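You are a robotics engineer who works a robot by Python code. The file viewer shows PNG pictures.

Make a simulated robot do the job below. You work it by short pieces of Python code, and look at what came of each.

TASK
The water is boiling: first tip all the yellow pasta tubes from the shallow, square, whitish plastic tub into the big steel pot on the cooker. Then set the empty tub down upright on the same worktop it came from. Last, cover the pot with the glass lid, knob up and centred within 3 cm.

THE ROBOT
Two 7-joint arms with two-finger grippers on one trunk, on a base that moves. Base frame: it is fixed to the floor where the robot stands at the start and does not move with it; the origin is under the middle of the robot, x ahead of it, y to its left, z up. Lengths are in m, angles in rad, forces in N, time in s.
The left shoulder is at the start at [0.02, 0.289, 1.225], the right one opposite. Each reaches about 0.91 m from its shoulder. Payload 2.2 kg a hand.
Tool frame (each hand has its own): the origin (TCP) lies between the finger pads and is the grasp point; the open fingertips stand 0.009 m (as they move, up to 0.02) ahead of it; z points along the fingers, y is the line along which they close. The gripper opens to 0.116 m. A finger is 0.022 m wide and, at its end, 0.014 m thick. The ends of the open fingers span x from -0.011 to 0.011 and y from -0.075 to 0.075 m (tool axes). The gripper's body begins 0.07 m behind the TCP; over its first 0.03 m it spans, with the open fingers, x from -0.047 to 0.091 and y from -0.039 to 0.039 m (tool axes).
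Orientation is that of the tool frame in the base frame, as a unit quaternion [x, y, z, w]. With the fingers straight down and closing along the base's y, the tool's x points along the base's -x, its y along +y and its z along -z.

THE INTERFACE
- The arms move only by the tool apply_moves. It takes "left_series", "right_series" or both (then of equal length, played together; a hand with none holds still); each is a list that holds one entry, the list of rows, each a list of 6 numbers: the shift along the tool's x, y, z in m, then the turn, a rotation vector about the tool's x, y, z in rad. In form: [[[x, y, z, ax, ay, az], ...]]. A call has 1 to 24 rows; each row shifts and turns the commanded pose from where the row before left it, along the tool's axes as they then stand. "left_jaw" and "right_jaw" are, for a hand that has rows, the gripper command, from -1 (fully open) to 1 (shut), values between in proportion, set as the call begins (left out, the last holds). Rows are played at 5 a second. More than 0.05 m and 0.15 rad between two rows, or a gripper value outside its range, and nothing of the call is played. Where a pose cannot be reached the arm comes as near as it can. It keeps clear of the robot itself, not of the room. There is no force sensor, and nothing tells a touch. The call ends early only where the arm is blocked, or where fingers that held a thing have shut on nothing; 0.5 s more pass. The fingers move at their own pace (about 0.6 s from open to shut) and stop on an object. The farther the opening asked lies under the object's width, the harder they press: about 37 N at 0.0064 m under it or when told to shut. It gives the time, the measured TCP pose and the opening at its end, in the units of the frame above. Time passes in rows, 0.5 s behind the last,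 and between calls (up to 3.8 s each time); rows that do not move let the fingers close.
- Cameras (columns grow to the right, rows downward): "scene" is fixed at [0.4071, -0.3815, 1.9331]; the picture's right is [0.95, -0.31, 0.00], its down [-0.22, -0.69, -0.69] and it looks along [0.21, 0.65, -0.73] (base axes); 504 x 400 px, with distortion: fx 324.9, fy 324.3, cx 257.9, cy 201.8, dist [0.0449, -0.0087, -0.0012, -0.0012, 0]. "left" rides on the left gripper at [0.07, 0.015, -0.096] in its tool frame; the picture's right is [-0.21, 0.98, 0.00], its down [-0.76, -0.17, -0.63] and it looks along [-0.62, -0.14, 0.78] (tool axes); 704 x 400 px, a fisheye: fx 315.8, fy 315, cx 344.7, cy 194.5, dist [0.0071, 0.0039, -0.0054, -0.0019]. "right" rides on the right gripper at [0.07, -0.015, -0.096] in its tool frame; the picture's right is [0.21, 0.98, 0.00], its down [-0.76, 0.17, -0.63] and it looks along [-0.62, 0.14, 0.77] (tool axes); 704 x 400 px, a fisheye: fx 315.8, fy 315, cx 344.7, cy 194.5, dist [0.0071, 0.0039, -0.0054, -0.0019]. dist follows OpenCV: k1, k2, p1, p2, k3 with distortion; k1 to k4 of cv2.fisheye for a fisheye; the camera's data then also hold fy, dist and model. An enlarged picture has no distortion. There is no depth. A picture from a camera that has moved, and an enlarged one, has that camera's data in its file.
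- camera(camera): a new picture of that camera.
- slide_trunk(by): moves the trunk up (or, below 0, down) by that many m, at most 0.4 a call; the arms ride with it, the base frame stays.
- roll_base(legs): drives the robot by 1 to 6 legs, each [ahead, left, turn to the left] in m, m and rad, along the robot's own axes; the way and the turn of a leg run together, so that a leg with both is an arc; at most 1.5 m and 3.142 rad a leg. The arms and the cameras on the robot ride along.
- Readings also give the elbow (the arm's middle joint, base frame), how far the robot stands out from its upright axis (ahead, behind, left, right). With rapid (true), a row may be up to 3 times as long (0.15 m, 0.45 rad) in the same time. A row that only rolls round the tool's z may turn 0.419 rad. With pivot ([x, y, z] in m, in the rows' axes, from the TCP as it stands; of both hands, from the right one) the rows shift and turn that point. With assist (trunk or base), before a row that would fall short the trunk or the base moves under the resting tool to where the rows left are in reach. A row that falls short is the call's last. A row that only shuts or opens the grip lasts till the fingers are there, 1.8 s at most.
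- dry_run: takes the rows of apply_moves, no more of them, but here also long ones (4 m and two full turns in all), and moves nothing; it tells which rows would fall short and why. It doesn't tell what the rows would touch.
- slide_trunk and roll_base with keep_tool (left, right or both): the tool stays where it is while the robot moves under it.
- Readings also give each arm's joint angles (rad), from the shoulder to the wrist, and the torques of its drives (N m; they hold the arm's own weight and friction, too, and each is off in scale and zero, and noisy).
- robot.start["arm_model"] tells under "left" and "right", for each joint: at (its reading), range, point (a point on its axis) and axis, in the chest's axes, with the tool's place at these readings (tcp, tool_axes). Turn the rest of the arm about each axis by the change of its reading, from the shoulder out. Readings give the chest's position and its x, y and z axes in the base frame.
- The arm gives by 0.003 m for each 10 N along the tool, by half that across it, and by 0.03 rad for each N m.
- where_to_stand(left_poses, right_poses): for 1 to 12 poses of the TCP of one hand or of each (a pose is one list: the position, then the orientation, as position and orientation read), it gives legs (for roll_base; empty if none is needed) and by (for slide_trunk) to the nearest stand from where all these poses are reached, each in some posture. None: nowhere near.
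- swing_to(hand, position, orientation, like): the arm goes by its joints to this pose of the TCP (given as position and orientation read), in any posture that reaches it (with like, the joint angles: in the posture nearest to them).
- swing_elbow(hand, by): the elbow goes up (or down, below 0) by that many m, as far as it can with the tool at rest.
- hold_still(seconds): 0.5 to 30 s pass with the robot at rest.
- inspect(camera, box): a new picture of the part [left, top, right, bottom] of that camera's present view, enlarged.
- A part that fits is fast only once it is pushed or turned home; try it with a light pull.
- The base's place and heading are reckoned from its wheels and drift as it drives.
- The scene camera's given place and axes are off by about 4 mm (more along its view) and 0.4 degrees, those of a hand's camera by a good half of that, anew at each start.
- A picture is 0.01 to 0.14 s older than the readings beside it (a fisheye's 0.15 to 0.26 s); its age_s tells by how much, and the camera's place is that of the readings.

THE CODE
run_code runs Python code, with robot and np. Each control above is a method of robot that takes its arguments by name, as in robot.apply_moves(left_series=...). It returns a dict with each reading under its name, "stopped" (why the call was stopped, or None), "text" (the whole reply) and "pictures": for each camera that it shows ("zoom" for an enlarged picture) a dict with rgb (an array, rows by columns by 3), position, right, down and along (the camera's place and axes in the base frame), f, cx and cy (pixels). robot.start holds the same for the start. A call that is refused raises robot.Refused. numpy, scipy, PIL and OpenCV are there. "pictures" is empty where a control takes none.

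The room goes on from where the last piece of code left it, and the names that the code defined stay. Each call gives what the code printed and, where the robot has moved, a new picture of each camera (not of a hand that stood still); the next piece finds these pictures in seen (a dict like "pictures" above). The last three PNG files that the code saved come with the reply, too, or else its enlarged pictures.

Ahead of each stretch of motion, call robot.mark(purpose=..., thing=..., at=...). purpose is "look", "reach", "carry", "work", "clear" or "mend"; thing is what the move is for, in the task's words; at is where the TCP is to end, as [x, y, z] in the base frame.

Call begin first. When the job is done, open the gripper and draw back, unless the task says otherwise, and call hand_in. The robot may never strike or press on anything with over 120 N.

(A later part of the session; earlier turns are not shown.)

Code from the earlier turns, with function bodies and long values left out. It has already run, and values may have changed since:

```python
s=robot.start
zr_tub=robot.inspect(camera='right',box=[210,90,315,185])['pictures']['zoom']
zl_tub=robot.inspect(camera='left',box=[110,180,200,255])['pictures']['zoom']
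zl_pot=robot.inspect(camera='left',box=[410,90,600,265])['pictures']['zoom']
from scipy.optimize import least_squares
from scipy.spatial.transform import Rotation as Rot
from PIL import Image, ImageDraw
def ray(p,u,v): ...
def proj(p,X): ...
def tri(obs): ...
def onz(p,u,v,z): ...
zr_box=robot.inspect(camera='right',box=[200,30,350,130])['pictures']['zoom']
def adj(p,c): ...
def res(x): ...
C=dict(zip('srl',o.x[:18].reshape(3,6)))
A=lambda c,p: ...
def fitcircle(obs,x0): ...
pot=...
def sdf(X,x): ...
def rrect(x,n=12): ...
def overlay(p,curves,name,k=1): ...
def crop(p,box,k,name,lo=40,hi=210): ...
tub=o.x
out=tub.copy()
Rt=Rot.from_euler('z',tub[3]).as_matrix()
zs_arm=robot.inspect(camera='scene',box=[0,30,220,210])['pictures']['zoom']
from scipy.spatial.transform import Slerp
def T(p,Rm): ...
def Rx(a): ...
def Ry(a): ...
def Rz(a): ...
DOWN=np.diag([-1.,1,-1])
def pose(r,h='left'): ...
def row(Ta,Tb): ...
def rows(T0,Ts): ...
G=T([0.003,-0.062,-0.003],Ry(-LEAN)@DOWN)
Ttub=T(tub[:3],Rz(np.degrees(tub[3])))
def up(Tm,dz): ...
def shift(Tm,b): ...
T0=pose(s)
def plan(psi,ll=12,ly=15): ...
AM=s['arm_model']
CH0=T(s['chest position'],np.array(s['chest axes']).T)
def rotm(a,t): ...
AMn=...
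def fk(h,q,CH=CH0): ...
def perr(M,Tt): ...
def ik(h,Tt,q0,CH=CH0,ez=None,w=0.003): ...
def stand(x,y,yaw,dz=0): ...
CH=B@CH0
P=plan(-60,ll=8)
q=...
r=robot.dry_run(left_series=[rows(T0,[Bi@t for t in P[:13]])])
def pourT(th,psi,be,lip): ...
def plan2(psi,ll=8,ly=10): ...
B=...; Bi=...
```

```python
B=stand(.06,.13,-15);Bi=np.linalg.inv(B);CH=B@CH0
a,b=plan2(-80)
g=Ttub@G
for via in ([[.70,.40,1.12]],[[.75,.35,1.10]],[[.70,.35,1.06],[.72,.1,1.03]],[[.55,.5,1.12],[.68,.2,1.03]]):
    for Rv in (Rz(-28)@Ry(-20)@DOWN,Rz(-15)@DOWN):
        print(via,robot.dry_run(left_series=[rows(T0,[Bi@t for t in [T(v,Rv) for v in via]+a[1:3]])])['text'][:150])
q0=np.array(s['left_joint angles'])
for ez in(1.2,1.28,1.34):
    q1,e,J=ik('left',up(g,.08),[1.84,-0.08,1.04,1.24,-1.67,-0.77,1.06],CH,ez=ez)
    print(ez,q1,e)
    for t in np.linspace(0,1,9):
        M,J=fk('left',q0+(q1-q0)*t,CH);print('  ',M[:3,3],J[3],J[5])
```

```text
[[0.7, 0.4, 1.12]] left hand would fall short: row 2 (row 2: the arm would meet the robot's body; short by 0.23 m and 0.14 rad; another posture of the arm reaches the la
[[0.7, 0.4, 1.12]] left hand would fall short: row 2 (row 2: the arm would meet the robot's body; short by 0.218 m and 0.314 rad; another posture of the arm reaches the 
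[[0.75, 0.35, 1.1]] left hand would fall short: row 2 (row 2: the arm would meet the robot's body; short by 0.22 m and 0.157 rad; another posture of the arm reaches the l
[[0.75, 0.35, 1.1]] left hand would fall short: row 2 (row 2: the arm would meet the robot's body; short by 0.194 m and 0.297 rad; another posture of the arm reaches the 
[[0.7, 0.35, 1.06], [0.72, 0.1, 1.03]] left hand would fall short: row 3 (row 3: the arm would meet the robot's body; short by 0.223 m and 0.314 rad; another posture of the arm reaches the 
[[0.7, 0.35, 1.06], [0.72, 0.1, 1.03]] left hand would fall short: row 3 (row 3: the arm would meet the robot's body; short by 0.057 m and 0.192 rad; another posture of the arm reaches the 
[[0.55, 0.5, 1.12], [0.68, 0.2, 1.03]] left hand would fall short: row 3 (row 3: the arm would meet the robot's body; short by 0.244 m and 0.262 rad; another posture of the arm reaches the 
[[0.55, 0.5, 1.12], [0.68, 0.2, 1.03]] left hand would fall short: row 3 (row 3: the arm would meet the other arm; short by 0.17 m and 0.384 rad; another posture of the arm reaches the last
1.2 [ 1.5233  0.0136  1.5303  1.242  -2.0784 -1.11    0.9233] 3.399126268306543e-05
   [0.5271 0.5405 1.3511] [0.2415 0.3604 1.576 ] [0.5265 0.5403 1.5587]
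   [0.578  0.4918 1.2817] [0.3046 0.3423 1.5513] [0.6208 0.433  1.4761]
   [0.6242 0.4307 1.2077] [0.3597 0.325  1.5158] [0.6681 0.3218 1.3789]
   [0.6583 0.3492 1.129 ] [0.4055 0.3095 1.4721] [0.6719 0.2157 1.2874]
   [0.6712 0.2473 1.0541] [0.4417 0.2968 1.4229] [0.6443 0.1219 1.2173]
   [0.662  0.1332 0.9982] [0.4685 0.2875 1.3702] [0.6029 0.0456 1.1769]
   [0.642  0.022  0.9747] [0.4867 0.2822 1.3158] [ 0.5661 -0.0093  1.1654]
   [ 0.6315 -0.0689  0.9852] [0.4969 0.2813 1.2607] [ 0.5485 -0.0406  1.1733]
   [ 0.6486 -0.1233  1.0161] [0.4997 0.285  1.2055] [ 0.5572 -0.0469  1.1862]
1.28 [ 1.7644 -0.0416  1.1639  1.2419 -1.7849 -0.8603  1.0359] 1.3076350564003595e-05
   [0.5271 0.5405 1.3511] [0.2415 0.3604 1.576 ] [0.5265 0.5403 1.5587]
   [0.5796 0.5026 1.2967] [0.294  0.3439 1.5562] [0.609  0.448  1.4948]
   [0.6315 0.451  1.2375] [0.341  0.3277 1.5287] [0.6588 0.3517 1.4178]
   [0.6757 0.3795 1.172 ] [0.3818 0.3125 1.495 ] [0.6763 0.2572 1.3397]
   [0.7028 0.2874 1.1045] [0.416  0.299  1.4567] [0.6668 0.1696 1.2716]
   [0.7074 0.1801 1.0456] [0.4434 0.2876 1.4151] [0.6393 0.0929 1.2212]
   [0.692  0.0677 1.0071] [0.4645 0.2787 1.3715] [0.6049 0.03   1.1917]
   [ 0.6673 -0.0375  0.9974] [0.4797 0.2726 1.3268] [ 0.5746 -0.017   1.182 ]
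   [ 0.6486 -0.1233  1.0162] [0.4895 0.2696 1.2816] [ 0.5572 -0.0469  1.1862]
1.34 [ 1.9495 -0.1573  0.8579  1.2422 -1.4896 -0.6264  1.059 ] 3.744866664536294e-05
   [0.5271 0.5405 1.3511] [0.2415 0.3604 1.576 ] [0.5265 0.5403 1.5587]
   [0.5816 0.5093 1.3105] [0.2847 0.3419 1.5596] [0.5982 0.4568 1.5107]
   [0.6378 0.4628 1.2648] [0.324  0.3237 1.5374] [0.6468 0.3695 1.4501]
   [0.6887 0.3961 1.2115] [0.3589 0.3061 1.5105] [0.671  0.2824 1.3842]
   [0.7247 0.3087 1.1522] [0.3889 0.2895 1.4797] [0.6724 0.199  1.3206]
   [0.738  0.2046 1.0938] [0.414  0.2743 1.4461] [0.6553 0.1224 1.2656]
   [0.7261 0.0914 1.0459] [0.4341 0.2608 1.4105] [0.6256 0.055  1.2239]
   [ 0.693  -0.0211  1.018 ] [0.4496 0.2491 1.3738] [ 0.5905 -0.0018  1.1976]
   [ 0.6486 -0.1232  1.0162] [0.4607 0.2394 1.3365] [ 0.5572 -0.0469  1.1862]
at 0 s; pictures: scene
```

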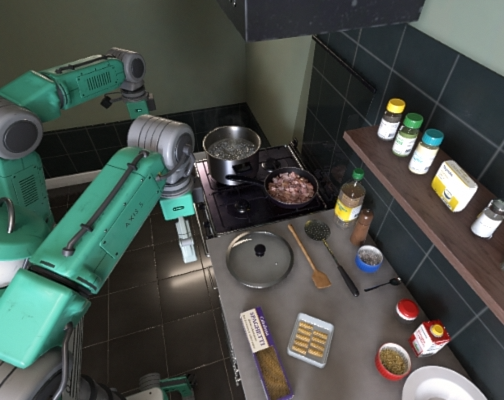

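```python
def ikc(h,Tt,q0,CH):
    m=AMn[h];mid=m['rg'].mean(1);hw=(m['rg'][:,1]-m['rg'][:,0])/2
    def f(q):
        M,P=fk(h,q,CH)
        return np.r_[perr(M,Tt),0.003*(q-q0),0.02*np.maximum(0,np.abs(q-mid)-(hw-0.45))]
    o=least_squares(f,np.clip(q0,m['rg'][:,0]+.021,m['rg'][:,1]-.021),bounds=(m['rg'][:,0]+.02,m['rg'][:,1]-.02))
    return o.x,np.linalg.norm(o.fun[:6]),fk(h,o.x,CH)[1]
for st,psi in(([.06,.15,-15],-80),([.06,.15,-15],-95)):
    B=stand(*st);CH=B@CH0
    a,b=plan2(psi);q=np.array([1.7644,-0.0416,1.1639,1.2419,-1.7849,-0.8603,1.0359])
    print(st,psi)
    for t in a[1:]+b:
        q,e,J=ikc('left',t,q,CH);print(np.round(q,2),round(e,4),np.round(J[3],2),np.round(J[5],2),round(np.linalg.norm(J[5]-J[1]),3))
```

```text
[0.06, 0.15, -15] -80
[ 1.62 -0.06  1.38  1.16 -1.94 -1.01  0.95] 0.0002 [0.49 0.28 1.23] [ 0.56 -0.05  1.19] 0.621
[ 1.41 -0.07  1.46  1.09 -2.15 -0.99  0.93] 0.0002 [0.48 0.28 1.16] [ 0.56 -0.05  1.11] 0.631
[ 1.49 -0.05  1.55  1.15 -2.1  -1.1   0.89] 0.0002 [0.49 0.28 1.2 ] [ 0.56 -0.05  1.18] 0.621
[ 1.56  1.15  1.68  2.03 -1.73 -1.08  0.35] 0.0001 [0.41 0.69 1.23] [0.58 0.39 1.26] 0.424
[ 1.38  1.72  1.97  1.28 -0.99 -1.66 -1.08] 0.0003 [0.23 0.78 1.24] [0.55 0.87 1.31] 0.599
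[ 2.55  1.41  0.82  1.05 -1.54 -1.97 -1.37] 0.0007 [0.31 0.75 1.28] [0.62 0.83 1.36] 0.637
[ 2.65  0.62 -0.51  1.35 -0.95 -1.17 -1.49] 0.0003 [0.37 0.6  1.46] [0.65 0.72 1.33] 0.586
[ 2.39  0.35 -0.56  1.57 -1.23 -1.07 -1.03] 0.0 [0.43 0.5  1.45] [0.66 0.62 1.24] 0.54
[ 2.06  0.13 -0.65  1.64 -1.44 -1.26 -0.64] 0.0 [0.49 0.4  1.37] [0.65 0.57 1.13] 0.523
[ 2.59  0.41 -0.73  1.33 -0.38 -1.16 -1.64] 0.0001 [0.38 0.53 1.49] [0.65 0.71 1.38] 0.589
[ 2.64  0.01 -0.53  2.06  1.3  -0.8  -2.1 ] 0.0002 [0.35 0.39 1.53] [0.56 0.5  1.29] 0.415
[ 1.79 -0.14  1.03  1.15  1.47  0.76 -2.11] 0.0004 [0.47 0.26 1.29] [ 0.56 -0.05  1.17] 0.622
[ 1.49 -0.09  1.32  1.09  1.1   0.91 -2.16] 0.0002 [0.49 0.27 1.19] [ 0.56 -0.05  1.11] 0.631
[ 1.57 -0.05  1.49  1.16  1.13  1.08 -2.23] 0.0002 [0.49 0.28 1.22] [ 0.56 -0.05  1.2 ] 0.62
[ 1.71  0.76  1.47  1.81  1.53  1.53 -1.66] 0.0001 [0.49 0.57 1.26] [0.6  0.26 1.26] 0.481
[ 1.58  0.75  1.4   1.81  1.4   1.4  -1.63] 0.0 [0.49 0.57 1.22] [0.6  0.26 1.17] 0.483
[ 2.16  1.12  1.18  1.8   1.72  1.6  -2.07] 0.0001 [0.39 0.69 1.32] [0.62 0.45 1.36] 0.485
[ 2.52  1.37  0.81  1.18  1.63  1.66 -2.96] 0.0009 [0.32 0.75 1.29] [0.64 0.78 1.37] 0.617
[ 2.45  1.43  0.8   1.23  1.61  1.57 -2.94] 0.0008 [0.31 0.75 1.27] [0.64 0.78 1.32] 0.608
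[0.06, 0.15, -15] -95
[ 1.62 -0.06  1.38  1.16 -1.94 -1.01  0.95] 0.0002 [0.49 0.28 1.23] [ 0.56 -0.05  1.19] 0.621
[ 1.41 -0.07  1.46  1.09 -2.15 -0.99  0.93] 0.0002 [0.48 0.28 1.16] [ 0.56 -0.05  1.11] 0.631
[ 1.49 -0.05  1.55  1.15 -2.1  -1.1   0.89] 0.0002 [0.49 0.28 1.2 ] [ 0.56 -0.05  1.18] 0.621
[ 1.56  1.15  1.68  2.03 -1.73 -1.08  0.35] 0.0001 [0.41 0.69 1.23] [0.58 0.39 1.26] 0.424
[ 1.41  1.68  1.97  1.24 -1.01 -1.67 -1.08] 0.0003 [0.24 0.78 1.24] [0.56 0.87 1.31] 0.606
[ 2.59  1.32  0.62  0.95 -1.42 -1.88 -1.56] 0.0006 [0.32 0.74 1.3 ] [0.64 0.84 1.36] 0.652
[ 2.59  1.42  0.69  1.39 -2.09 -1.86 -1.67] 0.0006 [0.3  0.75 1.27] [0.64 0.73 1.33] 0.577
[ 2.64  0.61 -0.41  1.71 -1.77 -1.18 -0.96] 0.0002 [0.37 0.59 1.46] [0.62 0.63 1.24] 0.506
[ 2.32  0.45 -0.43  1.83 -2.05 -1.53 -0.49] 0.0 [0.45 0.52 1.42] [0.59 0.59 1.13] 0.478
[ 2.66  0.47 -0.68  1.34 -0.52 -1.07 -1.81] 0.0002 [0.36 0.56 1.49] [0.64 0.72 1.38] 0.588
[ 2.65  0.02 -0.53  2.06  1.29 -0.79 -2.09] 0.0002 [0.35 0.39 1.53] [0.56 0.5  1.29] 0.415
[ 1.79 -0.14  1.03  1.15  1.47  0.76 -2.11] 0.0004 [0.47 0.26 1.29] [ 0.56 -0.05  1.17] 0.622
[ 1.49 -0.09  1.32  1.09  1.1   0.92 -2.16] 0.0002 [0.49 0.27 1.19] [ 0.56 -0.05  1.11] 0.631
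[ 1.57 -0.05  1.49  1.16  1.13  1.08 -2.23] 0.0002 [0.49 0.28 1.22] [ 0.56 -0.05  1.2 ] 0.62
[ 1.71  0.76  1.47  1.81  1.53  1.53 -1.66] 0.0001 [0.49 0.57 1.26] [0.6  0.26 1.26] 0.481
[ 1.58  0.75  1.4   1.81  1.4   1.4  -1.63] 0.0 [0.49 0.57 1.22] [0.6  0.26 1.17] 0.483
[ 2.16  1.12  1.18  1.8   1.72  1.6  -2.07] 0.0001 [0.39 0.69 1.32] [0.62 0.45 1.36] 0.485
[ 2.52  1.37  0.81  1.18  1.63  1.66 -2.96] 0.0009 [0.32 0.75 1.29] [0.64 0.78 1.37] 0.617
[ 2.45  1.43  0.8   1.23  1.61  1.57 -2.94] 0.0008 [0.31 0.75 1.27] [0.64 0.78 1.32] 0.608
at 0 s; pictures: none, as the robot has not moved
```

```python
T0r=pose(s,'right');g=Ttub@G;Z=np.array([0,0,1.])
def pourseq(psi,pot=pot):
    lip=pot[:3]-0.04*(Rz(psi)@[1,0,0])
    return [pourT(0,-55,6,lip+[0,-.06,.085])@G,pourT(35,(psi-55)/2,8,lip+[0,-.02,.06])@G,pourT(70,psi,8,lip+.04*Z)@G,pourT(100,psi,8,lip+.025*Z)@G,pourT(135,psi,8,lip+.05*Z)@G,pourT(60,psi+10,5,lip+[0,-.04,.08])@G]
for bx,by in((.06,.75),(.06,.85),(.04,.92)):
  for psi in(-75,-95):
    carry=T([.62,-.07,1.15],Rz(-50))@G
    P=[up(g,.09),g,up(g,.06),carry]+[shift(t,[-bx,-by,0]) for t in pourseq(psi)]+[carry]+[shift(t,[-bx,-.24,0]) for t in(up(g,.06),g,up(g,.12))]
    print(bx,by,psi,robot.dry_run(right_series=[rows(T0r,P)])['text'][:220])
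    if by==.85:
        q=np.array(s['right_joint angles'])
        for t in P:
            q,e,J=ikc('right',t,q,CH0);print('  ',np.round(q,2),round(e,4),np.round(J[3],2),np.round(J[5],2),round(np.linalg.norm(J[5]-J[1]),3))
for bx,by in((.06,.2),(.06,.24),(.06,.28)):
    Rl=DOWN
    P=[T([.633,.262,1.07],Rl),T([.633,.262,.96],Rl),T([.64,.35,1.14],Rl),T([pot[0],pot[1],1.16],Rl),T([pot[0],pot[1],1.11],Rl)]
    print('lid',bx,by,robot.dry_run(left_series=[rows(T0,[shift(t,[-bx,-by,0]) for t in P])],right_series=[rows(T0r,[shift(up(g,.15),[-bx,-by,0])]*5)])['text'][:300])
print('gas',onz(A('l',zl_pot),500,62,.4),onz(A('l',zl_pot),680,175,.4))
print('wall',onz(A('s',zs_arm),300/2,683/2,0))
```

```text
0.06 0.75 -75 every row is in reach
0.06 0.75 -95 every row is in reach
0.06 0.85 -75 every row is in reach
   [ 2.01  0.    0.76  1.34 -1.52 -1.14  1.95] 0.0001 [ 0.36 -0.27  1.36] [ 0.56 -0.05  1.2 ] 0.589
   [ 1.79  0.03  0.83  1.28 -1.74 -1.16  2.04] 0.0 [ 0.38 -0.27  1.28] [ 0.56 -0.05  1.11] 0.6
   [ 1.89  0.06  0.88  1.32 -1.68 -1.22  1.98] 0.0 [ 0.37 -0.29  1.32] [ 0.56 -0.05  1.17] 0.591
   [ 2.17  0.1   1.01  1.5  -1.45 -1.49  2.1 ] 0.0 [ 0.33 -0.3   1.42] [ 0.5  -0.02  1.32] 0.554
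   [ 2.23 -0.01  1.    1.51 -1.27 -1.59  2.18] 0.0001 [ 0.32 -0.26  1.43] [0.47 0.02 1.32] 0.553
   [ 2.08  0.07  1.15  1.19 -0.89 -1.56  2.1 ] 0.0 [ 0.35 -0.28  1.39] [ 0.56 -0.02  1.36] 0.614
   [ 1.9   0.32  1.31  1.24 -0.64 -1.3   2.14] 0.0 [ 0.36 -0.37  1.33] [ 0.6  -0.13  1.33] 0.605
   [ 1.63  0.53  1.51  1.31 -0.41 -1.15  1.91] 0.0 [ 0.35 -0.44  1.24] [ 0.61 -0.23  1.24] 0.594
   [ 1.27  0.6   1.8   1.32 -0.06 -1.13  1.62] 0.0 [ 0.33 -0.47  1.14] [ 0.6  -0.28  1.12] 0.592
   [ 1.97  0.33  1.34  1.24 -0.75 -1.5   2.01] 0.0 [ 0.35 -0.38  1.35] [ 0.59 -0.14  1.38] 0.607
   [ 2.18  0.09  1.    1.5  -1.44 -1.48  2.1 ] 0.0 [ 0.33 -0.29  1.42] [ 0.5  -0.02  1.32] 0.554
   [ 2.09  0.63  0.67  1.82 -1.95 -1.08  1.97] 0.0 [ 0.3  -0.49  1.35] [ 0.5  -0.29  1.17] 0.48
   [ 1.96  0.6   0.65  1.78 -2.05 -1.03  2.07] 0.0 [ 0.32 -0.48  1.32] [ 0.5  -0.29  1.11] 0.491
   [ 2.19  0.66  0.72  1.83 -1.84 -1.15  1.86] 0.0 [ 0.28 -0.49  1.38] [ 0.5  -0.29  1.23] 0.477
0.06 0.85 -95 every row is in reach
   [ 2.01  0.    0.76  1.34 -1.52 -1.14  1.95] 0.0001 [ 0.36 -0.27  1.36] [ 0.56 -0.05  1.2 ] 0.589
   [ 1.79  0.03  0.83  1.28 -1.74 -1.16  2.04] 0.0 [ 0.38 -0.27  1.28] [ 0.56 -0.05  1.11] 0.6
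   [ 1.89  0.06  0.88  1.32 -1.68 -1.22  1.98] 0.0 [ 0.37 -0.29  1.32] [ 0.56 -0.05  1.17] 0.591
   [ 2.17  0.1   1.01  1.5  -1.45 -1.49  2.1 ] 0.0 [ 0.33 -0.3   1.42] [ 0.5  -0.02  1.32] 0.554
   [ 2.21 -0.02  1.    1.46 -1.28 -1.6   2.14] 0.0001 [ 0.32 -0.25  1.43] [0.48 0.03 1.32] 0.565
   [ 2.05  0.01  1.14  1.07 -0.86 -1.58  2.22] 0.0001 [ 0.35 -0.26  1.38] [ 0.58 -0.01  1.36] 0.635
   [ 1.95  0.33  1.26  1.34 -0.7  -1.05  2.49] 0.0 [ 0.35 -0.38  1.35] [ 0.58 -0.12  1.33] 0.588
   [ 1.65  0.62  1.49  1.57 -0.59 -0.7   2.23] 0.0 [ 0.33 -0.47  1.25] [ 0.56 -0.22  1.24] 0.54
   [ 1.05  0.68  2.04  1.64 -0.3  -0.61  1.73] 0.0001 [ 0.29 -0.49  1.09] [ 0.53 -0.26  1.13] 0.523
   [ 1.92  0.34  1.45  1.27 -0.9  -1.39  2.41] 0.0001 [ 0.35 -0.38  1.34] [ 0.58 -0.13  1.38] 0.6
   [ 2.14  0.12  1.07  1.5  -1.5  -1.54  2.1 ] 0.0 [ 0.34 -0.3   1.41] [ 0.5  -0.02  1.32] 0.554
   [ 2.04  0.67  0.75  1.82 -1.98 -1.14  1.94] 0.0 [ 0.3  -0.5   1.34] [ 0.5  -0.29  1.17] 0.48
   [ 1.92  0.64  0.73  1.78 -2.08 -1.09  2.03] 0.0 [ 0.31 -0.49  1.31] [ 0.5  -0.29  1.11] 0.491
   [ 2.14  0.7   0.8   1.83 -1.88 -1.21  1.84] 0.0 [ 0.28 -0.51  1.36] [ 0.5  -0.29  1.23] 0.477
0.04 0.92 -75 every row is in reach
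0.04 0.92 -95 every row is in reach
lid 0.06 0.2 every row is in reach
lid 0.06 0.24 every row is in reach
lid 0.06 0.28 every row is in reach
gas [0.7376 1.2828 0.4   ] [0.9489 1.5665 0.4   ]
wall [-0.4819  2.0159 -0.    ]
at 0 s; pictures: scene
```

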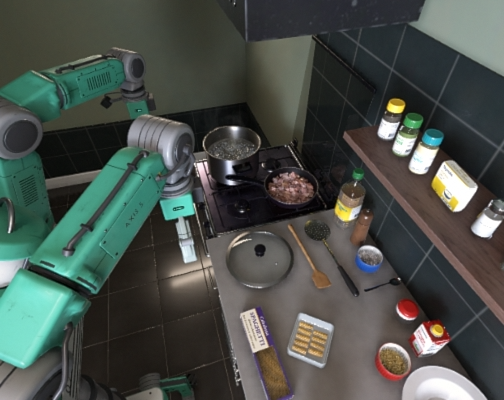

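```python
from math import comb
def ease(n,a=.3):
    t=np.linspace(0,1,1001);v=np.minimum(1,np.minimum(t,1-t)/a);v=v*v*(3-2*v)+.03
    u=np.r_[0,np.cumsum((v[1:]+v[:-1])/2)];u/=u[-1]
    return np.interp(np.arange(1,n+1)/n,t,u)
def sample(fun,vmax=.045,wmax=.13,a=.3,nmin=3):
    u=np.linspace(0,1,201);Ts=[fun(x) for x in u];rr=np.array(rows(Ts[0],Ts[1:]))
    c=np.r_[0,np.cumsum(np.hypot(np.linalg.norm(rr[:,:3],axis=1)/vmax,np.linalg.norm(rr[:,3:],axis=1)/wmax)+1e-9)];c/=c[-1]
    for n in range(nmin,200):
        P=[fun(x) for x in np.interp(ease(n,a),c,u)];rr=np.array(rows(Ts[0],P))
        if np.linalg.norm(rr[:,:3],axis=1).max()<=vmax and np.linalg.norm(rr[:,3:],axis=1).max()<=wmax:return P
def bez(Ta,Tb,ctrl=(),r0=0,r1=1):
    Pc=np.array([Ta[:3,3],*ctrl,Tb[:3,3]]);n=len(Pc)-1
    sl=Slerp([0,1],Rot.from_matrix([Ta[:3,:3],Tb[:3,:3]]))
    def f(u):
        w=np.clip((u-r0)/(r1-r0),0,1)
        return T(sum(comb(n,i)*u**i*(1-u)**(n-i)*Pc[i] for i in range(n+1)),sl(w*w*(3-2*w)).as_matrix())
    return f
last=s
def show(r):
    print(r['stopped']);print(r['text'])
def play(h,P,jaw=None,Ta=None):
    global last
    rr=rows(pose(last,h) if Ta is None else Ta,P);assert len(rr)<=24,len(rr)
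    kw={h+'_series':[rr]}
    d=robot.dry_run(**kw)['text'];assert d.startswith('every row'),d
    if jaw is not None:kw[h+'_jaw']=jaw
    last=robot.apply_moves(**kw);show(last);return last
jw=lambda w:1-2*w/.116
pre=up(g,.05)
P=sample(bez(T0r,pre,[pre[:3,3]+[0,0,.17]],r1=.9));print(len(P))
robot.mark(purpose='reach',thing='whitish plastic tub with the pasta tubes',at=[float(v) for v in g[:3,3]])
play('right',P,jaw=jw(.019))
print(pre,pose(last,'right'))
```

```text
19
None
time: 4.9
left_position: [0.348, 0.5197, 1.3483]
left_orientation: [0.001, 1.0, -0.001, -0.001]
left_width: 0.1142
left_joint angles: [2.937, -0.119, -0.833, 1.667, 0.234, -1.426, -0.848]
left_joint torques: [11.53, -4.96, -2.28, -7.9, 0.2, -0.05, 0.04]
left_elbow: [0.1128, 0.2676, 1.5792]
right_position: [0.6466, -0.125, 0.9889]
right_orientation: [0.326, 0.896, -0.102, 0.283]
right_width: 0.0178
right_joint angles: [2.112, -0.241, 0.377, 1.353, -1.166, -0.806, 1.944]
right_joint torques: [23.68, 3.87, 2.09, -4.2, -0.15, -0.34, -0.15]
right_elbow: [0.3377, -0.1878, 1.3798]
right joints allow a turn about the tool's z of: [1.047, -4.887]
trunk travel left (down, up): [-0.368, 0.122]
robot x, y, heading: [0.0018, 0.0025, -0.001]
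stands out: [0.675, 0.274, 0.595, 0.356]
chest position: [0.005, 0.0017, 1.2241]
chest axes: [[1.0, 0.0, -0.0037], [0.0, 1.0, -0.0019], [0.0037, 0.0019, 1.0]]
[[-0.6292  0.6403  0.4406  0.6486]
 [ 0.5245  0.7681 -0.3673 -0.1233]
 [-0.5736  0.     -0.8192  0.9862]
 [ 0.      0.      0.      1.    ]] [[-0.6271  0.6422  0.4408  0.6466]
 [ 0.5267  0.7665 -0.3675 -0.125 ]
 [-0.5739  0.0017 -0.8189  0.9889]
 [ 0.      0.      0.      1.    ]]
at 5 s; pictures: scene, right
```

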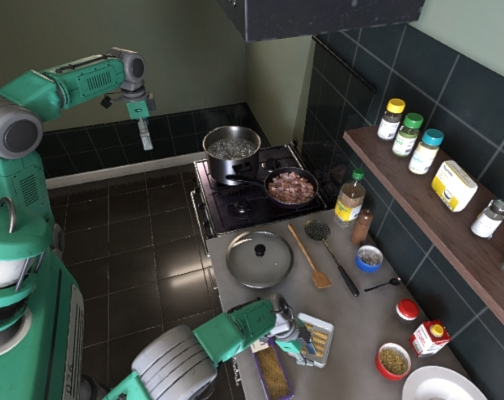

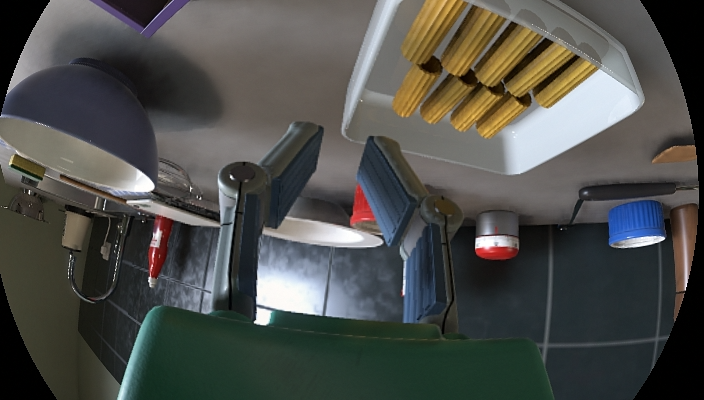

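```python
# carry the hand cameras' corrections along in their tool frames
Cl={h:np.r_[pose(s,h)[:3,:3].T@C[h[0]][:3],pose(s,h)[:3,:3].T@C[h[0]][3:]] for h in('left','right')}
def AH(h,p,r=None):
    Rm=pose(r or last,h)[:3,:3];return adj(p,np.r_[Rm@Cl[h][:3],Rm@Cl[h][3:]])
z1=AH('right',robot.inspect(camera='right',box=[260,0,470,210])['pictures']['zoom'])
Tn=pose(last,'right')
def tl(Tm,P):return np.array(P)@Tm[:3,:3].T+Tm[:3,3]
def tipbox(Tm,w,sg,zt=.02):return tl(Tm,[[x,sg*y,zt] for x,y in((.011,w/2),(-.011,w/2),(-.011,w/2+.014),(.011,w/2+.014),(.011,w/2))])
cur=[rrect(tub),rrect(out),tipbox(Tn,.0178,1),tipbox(Tn,.0178,-1),tipbox(g,.0178,1),tipbox(g,.0178,-1)]
overlay(z1,cur,'a.png',1)
full=AH('right',robot.camera(camera='right')['pictures']['right'])
def dens(c,n=10):return np.concatenate([np.linspace(a,b,n) for a,b in zip(c[:-1],c[1:])])
overlay(full,[dens(c) for c in cur],'b.png',2)
z2=A('s',robot.inspect(camera='scene',box=[250,290,350,380])['pictures']['zoom'])
overlay(z2,cur[2:4],'c.png',2)
```

```text
at 5 s; pictures: a.png, b.png, c.png
```

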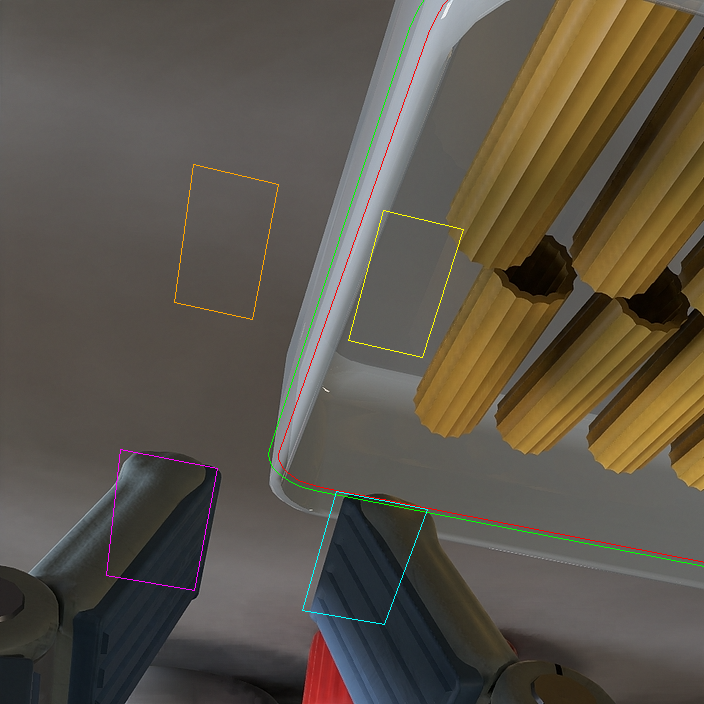

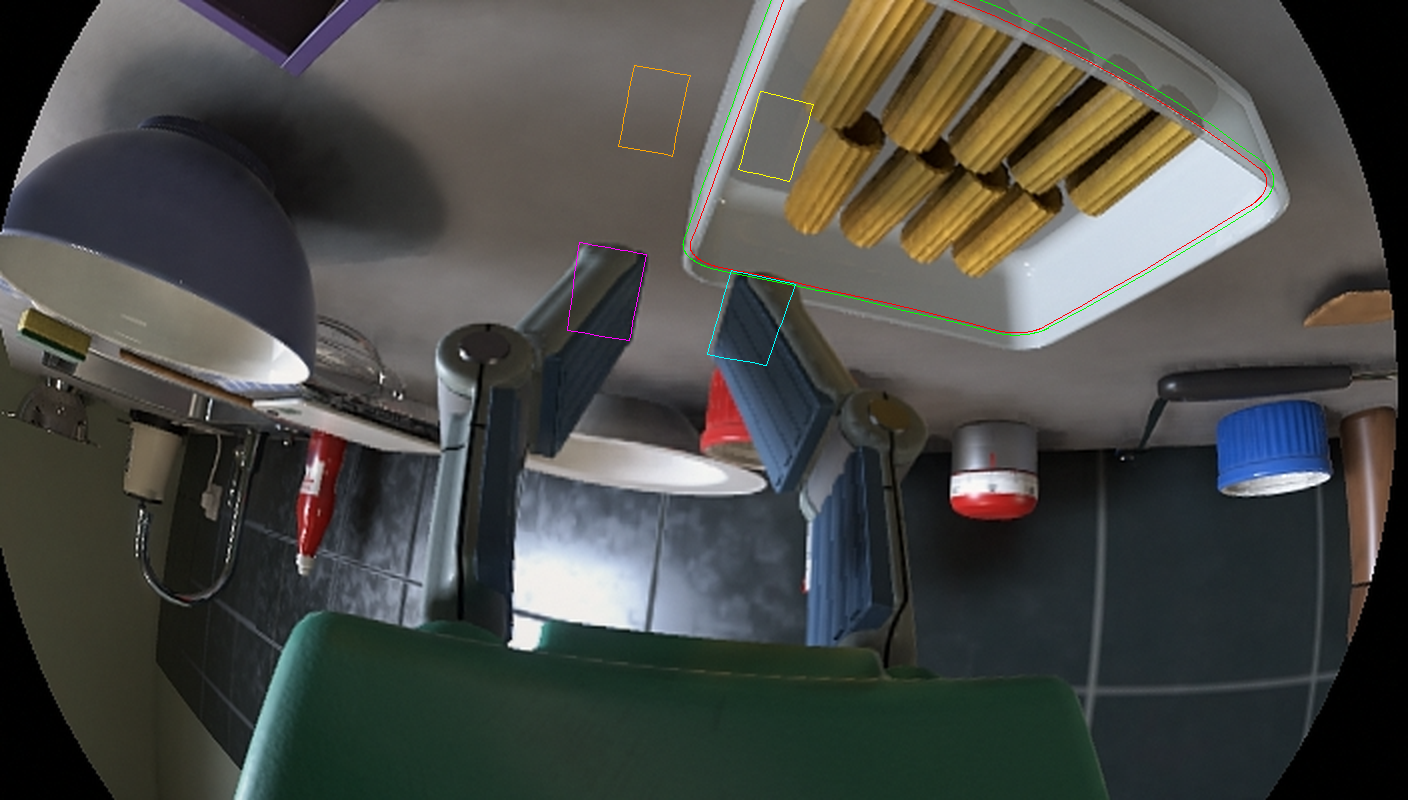

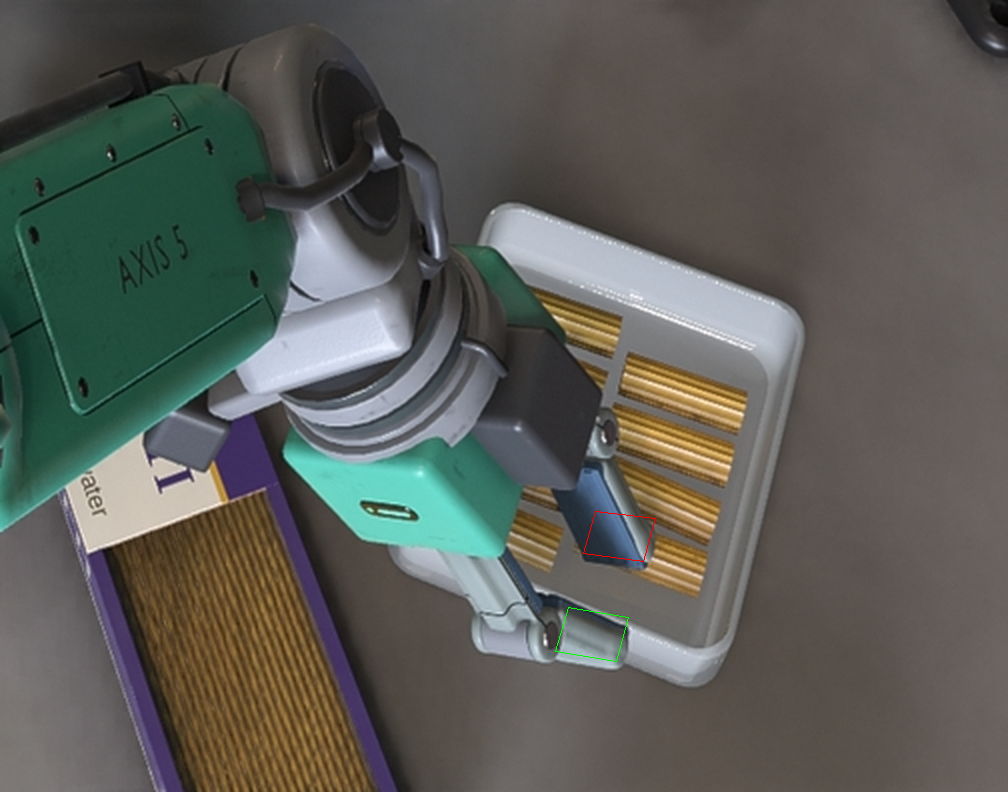

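```python
oo=[(full,np.array([(700,283),(850,316),(1020,349),(1050,343),(1160,283),(1275,220),(1289,198)])/2-.25,.0022),
    (z1,[(270,478),(282,503),(320,517),(500,550),(690,586)],.0022),
    (z1,[(440,50),(385,195),(336,335),(287,470)],0),
    (full,np.array([(940,7),(1030,43),(1095,77),(1200,134),(1262,178)])/2-.25,0)]
def r(x):
    t=np.r_[x[:4],tub[4:]]
    return np.array([sdf(onz(p,u,v,t[2]),t)-d for p,uv,d in oo for u,v in uv])
o=least_squares(r,tub[:4]);print(o.x,Rt.T@(o.x[:3]-tub[:3]),np.round(o.fun*1000,1))
tub2=np.r_[o.x,tub[4:]]
# pasta ends, triangulated with the start picture
for a,b in(((533,271),(318,317)),((657,294),(360,359))):
    X,e=tri([(z1,*a),(A('r',zr_tub),*b)]);print(X,e,Rt.T@(X-tub[:3]))
print('box corner',proj(full,[[0.5783,-0.1961,0.9324]])*2, tri([(full,293/2,75/2),(A('r',zr_box),89,401)]))
# finger pad tip corners in the tool frame
Ti=np.linalg.inv(Tn)
for (u,v),x in(((219,470),.011),((197,598),-.011),((343,498),.011),((313,614),-.011)):
    o_,d=ray(z1,u,v);o_=tl(Ti,[o_])[0];d=Ti[:3,:3]@d;print(o_+d*(x-o_[0])/d[0],o_+d*(.02-o_[2])/d[2])
```

```text
[ 0.6852 -0.0729  0.945  -0.6833] [-0.0011  0.0002  0.0059] [ 0.8  1.7 -0.8 -1.5 -1.7  0.5  0.7 -0.4  0.4  0.3  0.2  0.6 -0.6 -0.6
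 -0.9 -0.9  0.5  0.7  0.2  0.7  0.2]
[ 0.6619 -0.0946  0.9287] [0.0003, 0.0003] [-0.0051 -0.0315 -0.0105]
[ 0.6762 -0.0795  0.9267] [0.0008, 0.0008] [-0.0038 -0.0107 -0.0125]
box corner [[302.313   61.5682]] (array([ 0.577 , -0.194 ,  0.9381]), [0.0006, 0.0006])
[ 0.011  -0.0087  0.0196] [ 0.0108 -0.0087  0.02  ]
[-0.011  -0.0083  0.0182] [-0.0122 -0.0083  0.02  ]
[0.011  0.0098 0.0185] [0.0103 0.0101 0.02  ]
[-0.011   0.0107  0.0195] [-0.0113  0.0108  0.02  ]
at 5 s; pictures: none, as the robot has not moved
```

```python
print('pasta',tri([(A('l',zl_tub),200+335/3,210+182/3),(A('r',zr_tub),120+535/2,130+188/2)]))
tub2[3]=-0.688
Ttub2=T(tub2[:3],Rz(np.degrees(tub2[3])))
g2=Ttub2@shift(G,[0,-.0007,0])
P=sample(bez(pose(last,'right'),g2,[g2[:3,3]+[0,0,.025]]),vmax=.015)
play('right',P)
print(g2[:3,3])
p=robot.camera(camera='right')['pictures']['right'];Image.fromarray(p['rgb']).resize((1408,800),Image.LANCZOS).save('a.png')
```

```text
pasta (array([ 0.6284, -0.0757,  0.9142]), [0.0006, 0.0006])
None
time: 6.3
left_position: [0.3483, 0.5196, 1.3483]
left_orientation: [0.001, 1.0, -0.001, -0.001]
left_width: 0.1142
left_joint angles: [2.939, -0.119, -0.833, 1.663, 0.232, -1.429, -0.848]
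left_joint torques: [11.86, -4.5, -2.79, -8.11, 0.25, -0.06, 0.07]
left_elbow: [0.1135, 0.2662, 1.576]
right_position: [0.6467, -0.1227, 0.9401]
right_orientation: [0.323, 0.898, -0.103, 0.281]
right_width: 0.0178
right_joint angles: [2.002, -0.241, 0.379, 1.307, -1.262, -0.803, 2.011]
right_joint torques: [24.86, 2.19, 2.09, -3.96, -0.28, -0.22, -0.05]
right_elbow: [0.3496, -0.1887, 1.345]
right joints allow a turn about the tool's z of: [1.047, -5.061]
trunk travel left (down, up): [-0.368, 0.122]
robot x, y, heading: [0.0018, 0.0025, -0.001]
stands out: [0.676, 0.274, 0.595, 0.356]
chest position: [0.0051, 0.0018, 1.2235]
chest axes: [[1.0, 0.0, -0.0039], [0.0, 1.0, -0.0019], [0.0039, 0.0019, 1.0]]
[ 0.6477 -0.1232  0.942 ]
at 6 s; pictures: scene, right, a.png
```

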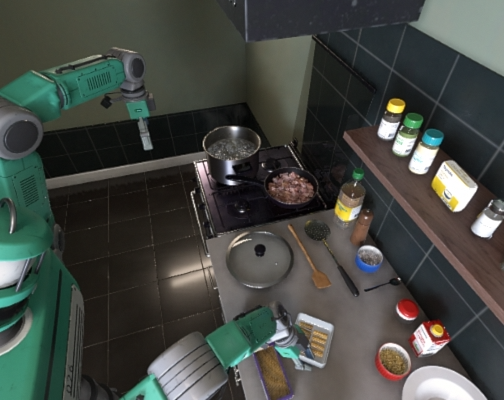

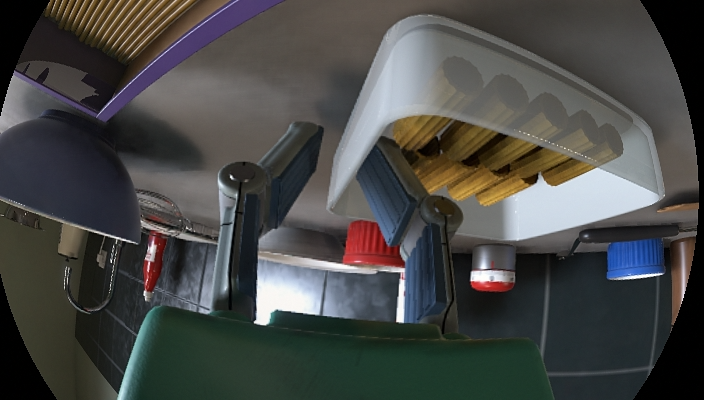

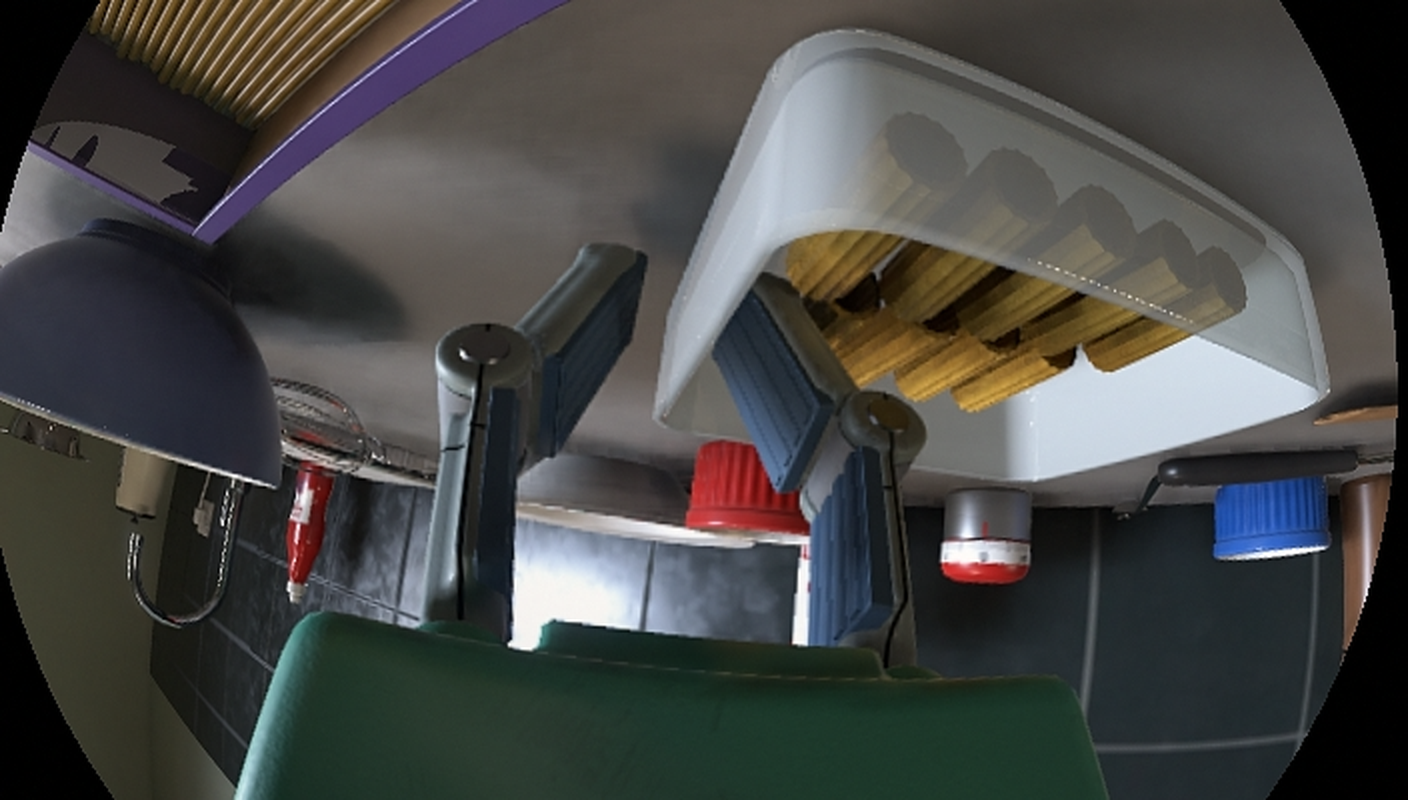

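```python
last=robot.apply_moves(right_series=[[[0]*6]],right_jaw=1);show(last)
Tgrasp=pose(last,'right');rgrasp=last
pg=AH('right',robot.camera(camera='right')['pictures']['right'])
o2=tub2.copy();o2[4:]+=.0022;b2=o2.copy();b2[2]-=.037
overlay(pg,[dens(rrect(tub2)),dens(rrect(o2)),dens(rrect(b2))],'a.png',2)
```

```text
None
time: 7.1
left_position: [0.3483, 0.5197, 1.3482]
left_orientation: [0.001, 1.0, -0.001, -0.001]
left_width: 0.1142
left_joint angles: [2.939, -0.119, -0.833, 1.663, 0.232, -1.429, -0.848]
left_joint torques: [11.64, -4.96, -2.97, -8.26, 0.22, -0.07, 0.02]
left_elbow: [0.1135, 0.2662, 1.576]
right_position: [0.6465, -0.1232, 0.9406]
right_orientation: [0.322, 0.898, -0.102, 0.281]
right_width: 0.0017
right_joint angles: [2.004, -0.239, 0.379, 1.309, -1.262, -0.803, 2.011]
right_joint torques: [24.61, 3.08, 2.17, -4.07, -0.25, -0.32, -0.12]
right_elbow: [0.3499, -0.1907, 1.3454]
right joints allow a turn about the tool's z of: [1.047, -5.061]
trunk travel left (down, up): [-0.368, 0.122]
robot x, y, heading: [0.0018, 0.0025, -0.001]
stands out: [0.671, 0.274, 0.595, 0.356]
chest position: [0.0051, 0.0019, 1.2235]
chest axes: [[1.0, 0.0, -0.0039], [0.0, 1.0, -0.002], [0.0039, 0.002, 1.0]]
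at 7 s; pictures: scene, right, a.png
```

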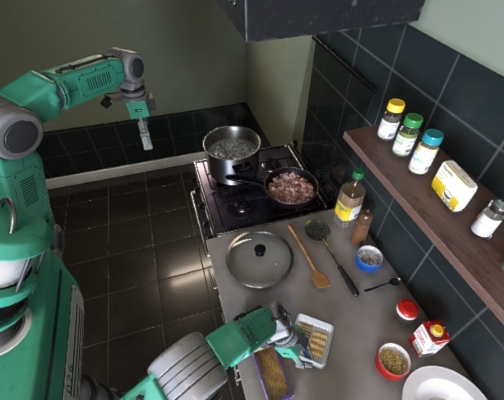

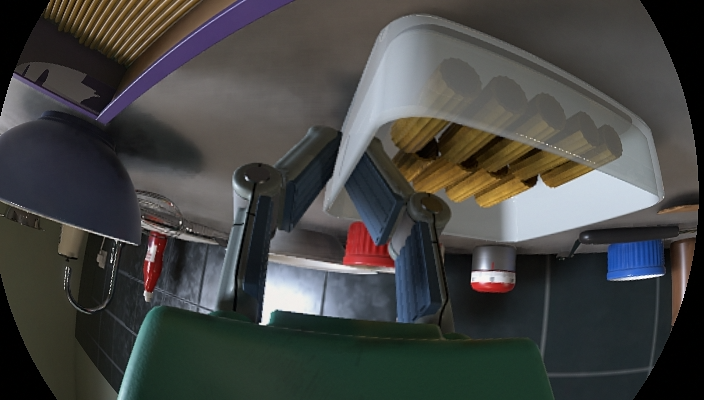

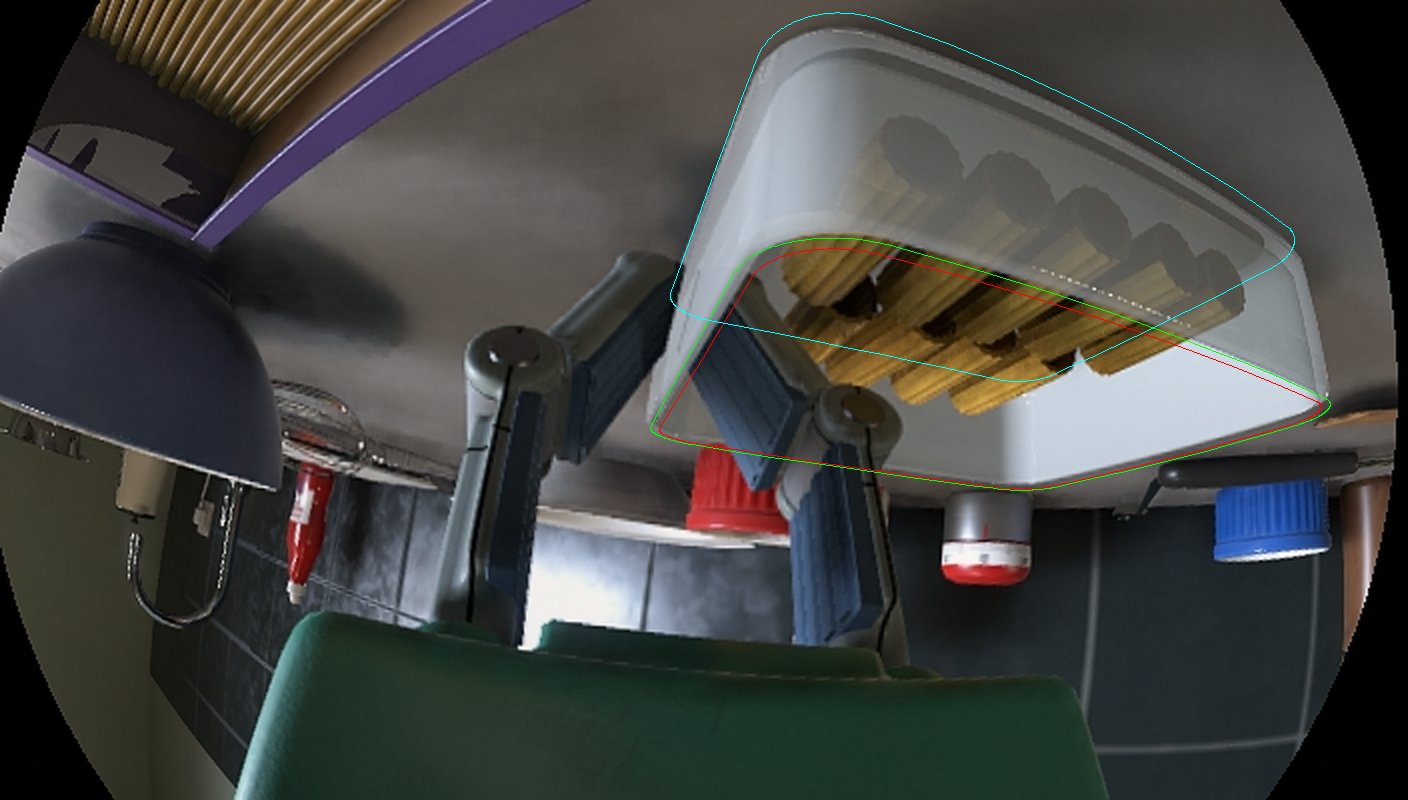

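```python
Ttub3=up(Ttub2,-.002);G=np.linalg.inv(Ttub3)@Tgrasp;print(G)
carry=T([.615,-.03,1.15],Rz(-55)@Rx(-4))@G
robot.mark(purpose='carry',thing='whitish plastic tub with the pasta tubes',at=[float(v) for v in carry[:3,3]+[.06,.84,0]])
P=sample(bez(Tgrasp,carry,[Tgrasp[:3,3]+[0,0,.13]],r0=.2),vmax=.03)
play('right',P)
pg=AH('right',robot.camera(camera='right')['pictures']['right'])
rim0=rrect(np.r_[0,0,0,0,tub[4:]]);rim1=rrect(np.r_[0,0,0,0,tub[4:]+.0022]);rim2=rim1-[0,0,.037]
Tt=pose(last,'right')@np.linalg.inv(G)
overlay(pg,[dens(tl(Tt,c)) for c in(rim0,rim1,rim2)],'a.png',2)
```

```text
[[-0.8212  0.0013  0.5707  0.002 ]
 [-0.0002  1.     -0.0026 -0.0635]
 [-0.5707 -0.0022 -0.8212 -0.0024]
 [ 0.      0.      0.      1.    ]]
None
time: 10.0
left_position: [0.3483, 0.5197, 1.3482]
left_orientation: [0.001, 1.0, -0.001, -0.001]
left_width: 0.1142
left_joint angles: [2.937, -0.119, -0.833, 1.663, 0.234, -1.429, -0.846]
left_joint torques: [12.07, -5.32, -2.75, -7.49, 0.2, -0.08, 0.05]
left_elbow: [0.1123, 0.2681, 1.5749]
right_position: [0.5648, -0.0681, 1.1519]
right_orientation: [0.43, 0.851, -0.167, 0.251]
right_width: 0.0017
right_joint angles: [2.389, -0.255, 0.635, 1.342, -0.911, -1.302, 1.955]
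right_joint torques: [20.69, 6.2, 2.17, -5.08, -0.37, -0.36, -0.11]
right_elbow: [0.2772, -0.1803, 1.4626]
right joints allow a turn about the tool's z of: [0.175, -5.061]
trunk travel left (down, up): [-0.368, 0.122]
robot x, y, heading: [0.0018, 0.0025, -0.001]
stands out: [0.591, 0.274, 0.595, 0.356]
chest position: [0.0054, 0.0028, 1.2229]
chest axes: [[1.0, 0.0, -0.0035], [0.0, 1.0, -0.0024], [0.0035, 0.0024, 1.0]]
at 10 s; pictures: scene, right, a.png
```

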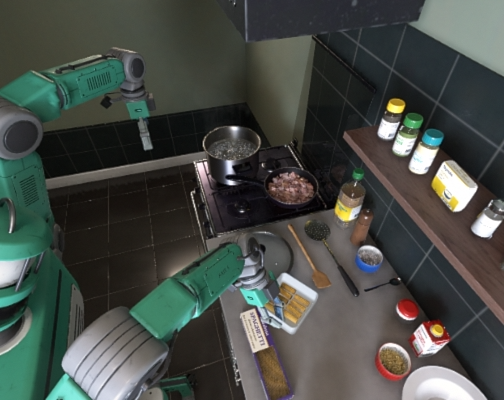

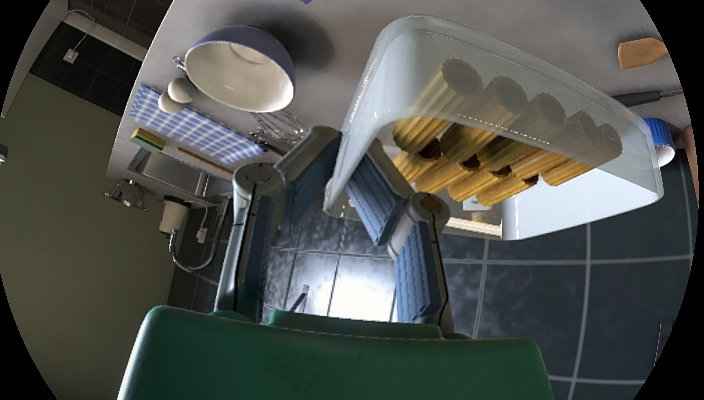

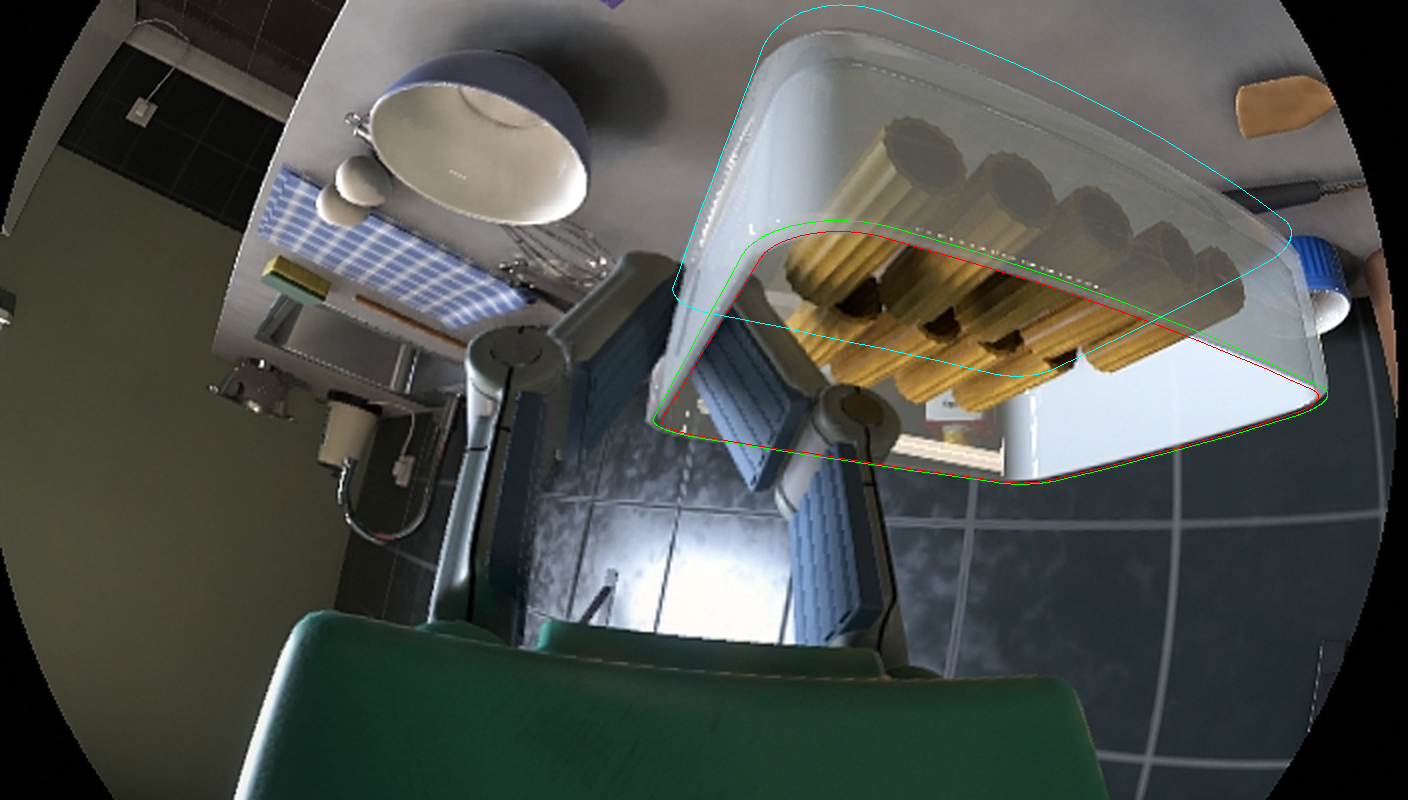

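```python
d=robot.dry_run(right_series=[rows(pose(last,'right'),[shift(t,[-.06,-.84,0]) for t in pourseq(-82)[1:]])])['text'];print(d)
assert d.startswith('every')
last=robot.roll_base(legs=[[.06,.84,0]]);show(last)
```

```text
every row is in reach
None
time: 14.6
left_position: [0.4058, 1.3486, 1.3499]
left_orientation: [0.004, 1.0, 0.0, -0.001]
left_width: 0.1142
left_joint angles: [2.939, -0.126, -0.831, 1.665, 0.236, -1.431, -0.845]
left_joint torques: [11.49, -4.26, -3.45, -8.0, 0.14, -0.02, -0.03]
left_elbow: [0.168, 1.0978, 1.5759]
right_position: [0.6193, 0.7593, 1.1513]
right_orientation: [0.433, 0.85, -0.167, 0.25]
right_width: 0.0017
right_joint angles: [2.391, -0.251, 0.634, 1.347, -0.911, -1.299, 1.955]
right_joint torques: [20.63, 5.91, 2.45, -4.93, -0.3, -0.36, -0.13]
right_elbow: [0.3278, 0.6512, 1.4593]
trunk travel left (down, up): [-0.367, 0.123]
robot x, y, heading: [0.0561, 0.8321, -0.0]
stands out: [0.591, 0.283, 0.591, 0.356]
chest position: [0.0576, 0.8371, 1.2219]
chest axes: [[1.0, -0.0053, -0.0036], [0.0053, 1.0, -0.0019], [0.0036, 0.0019, 1.0]]
at 15 s; pictures: scene, right, left
```

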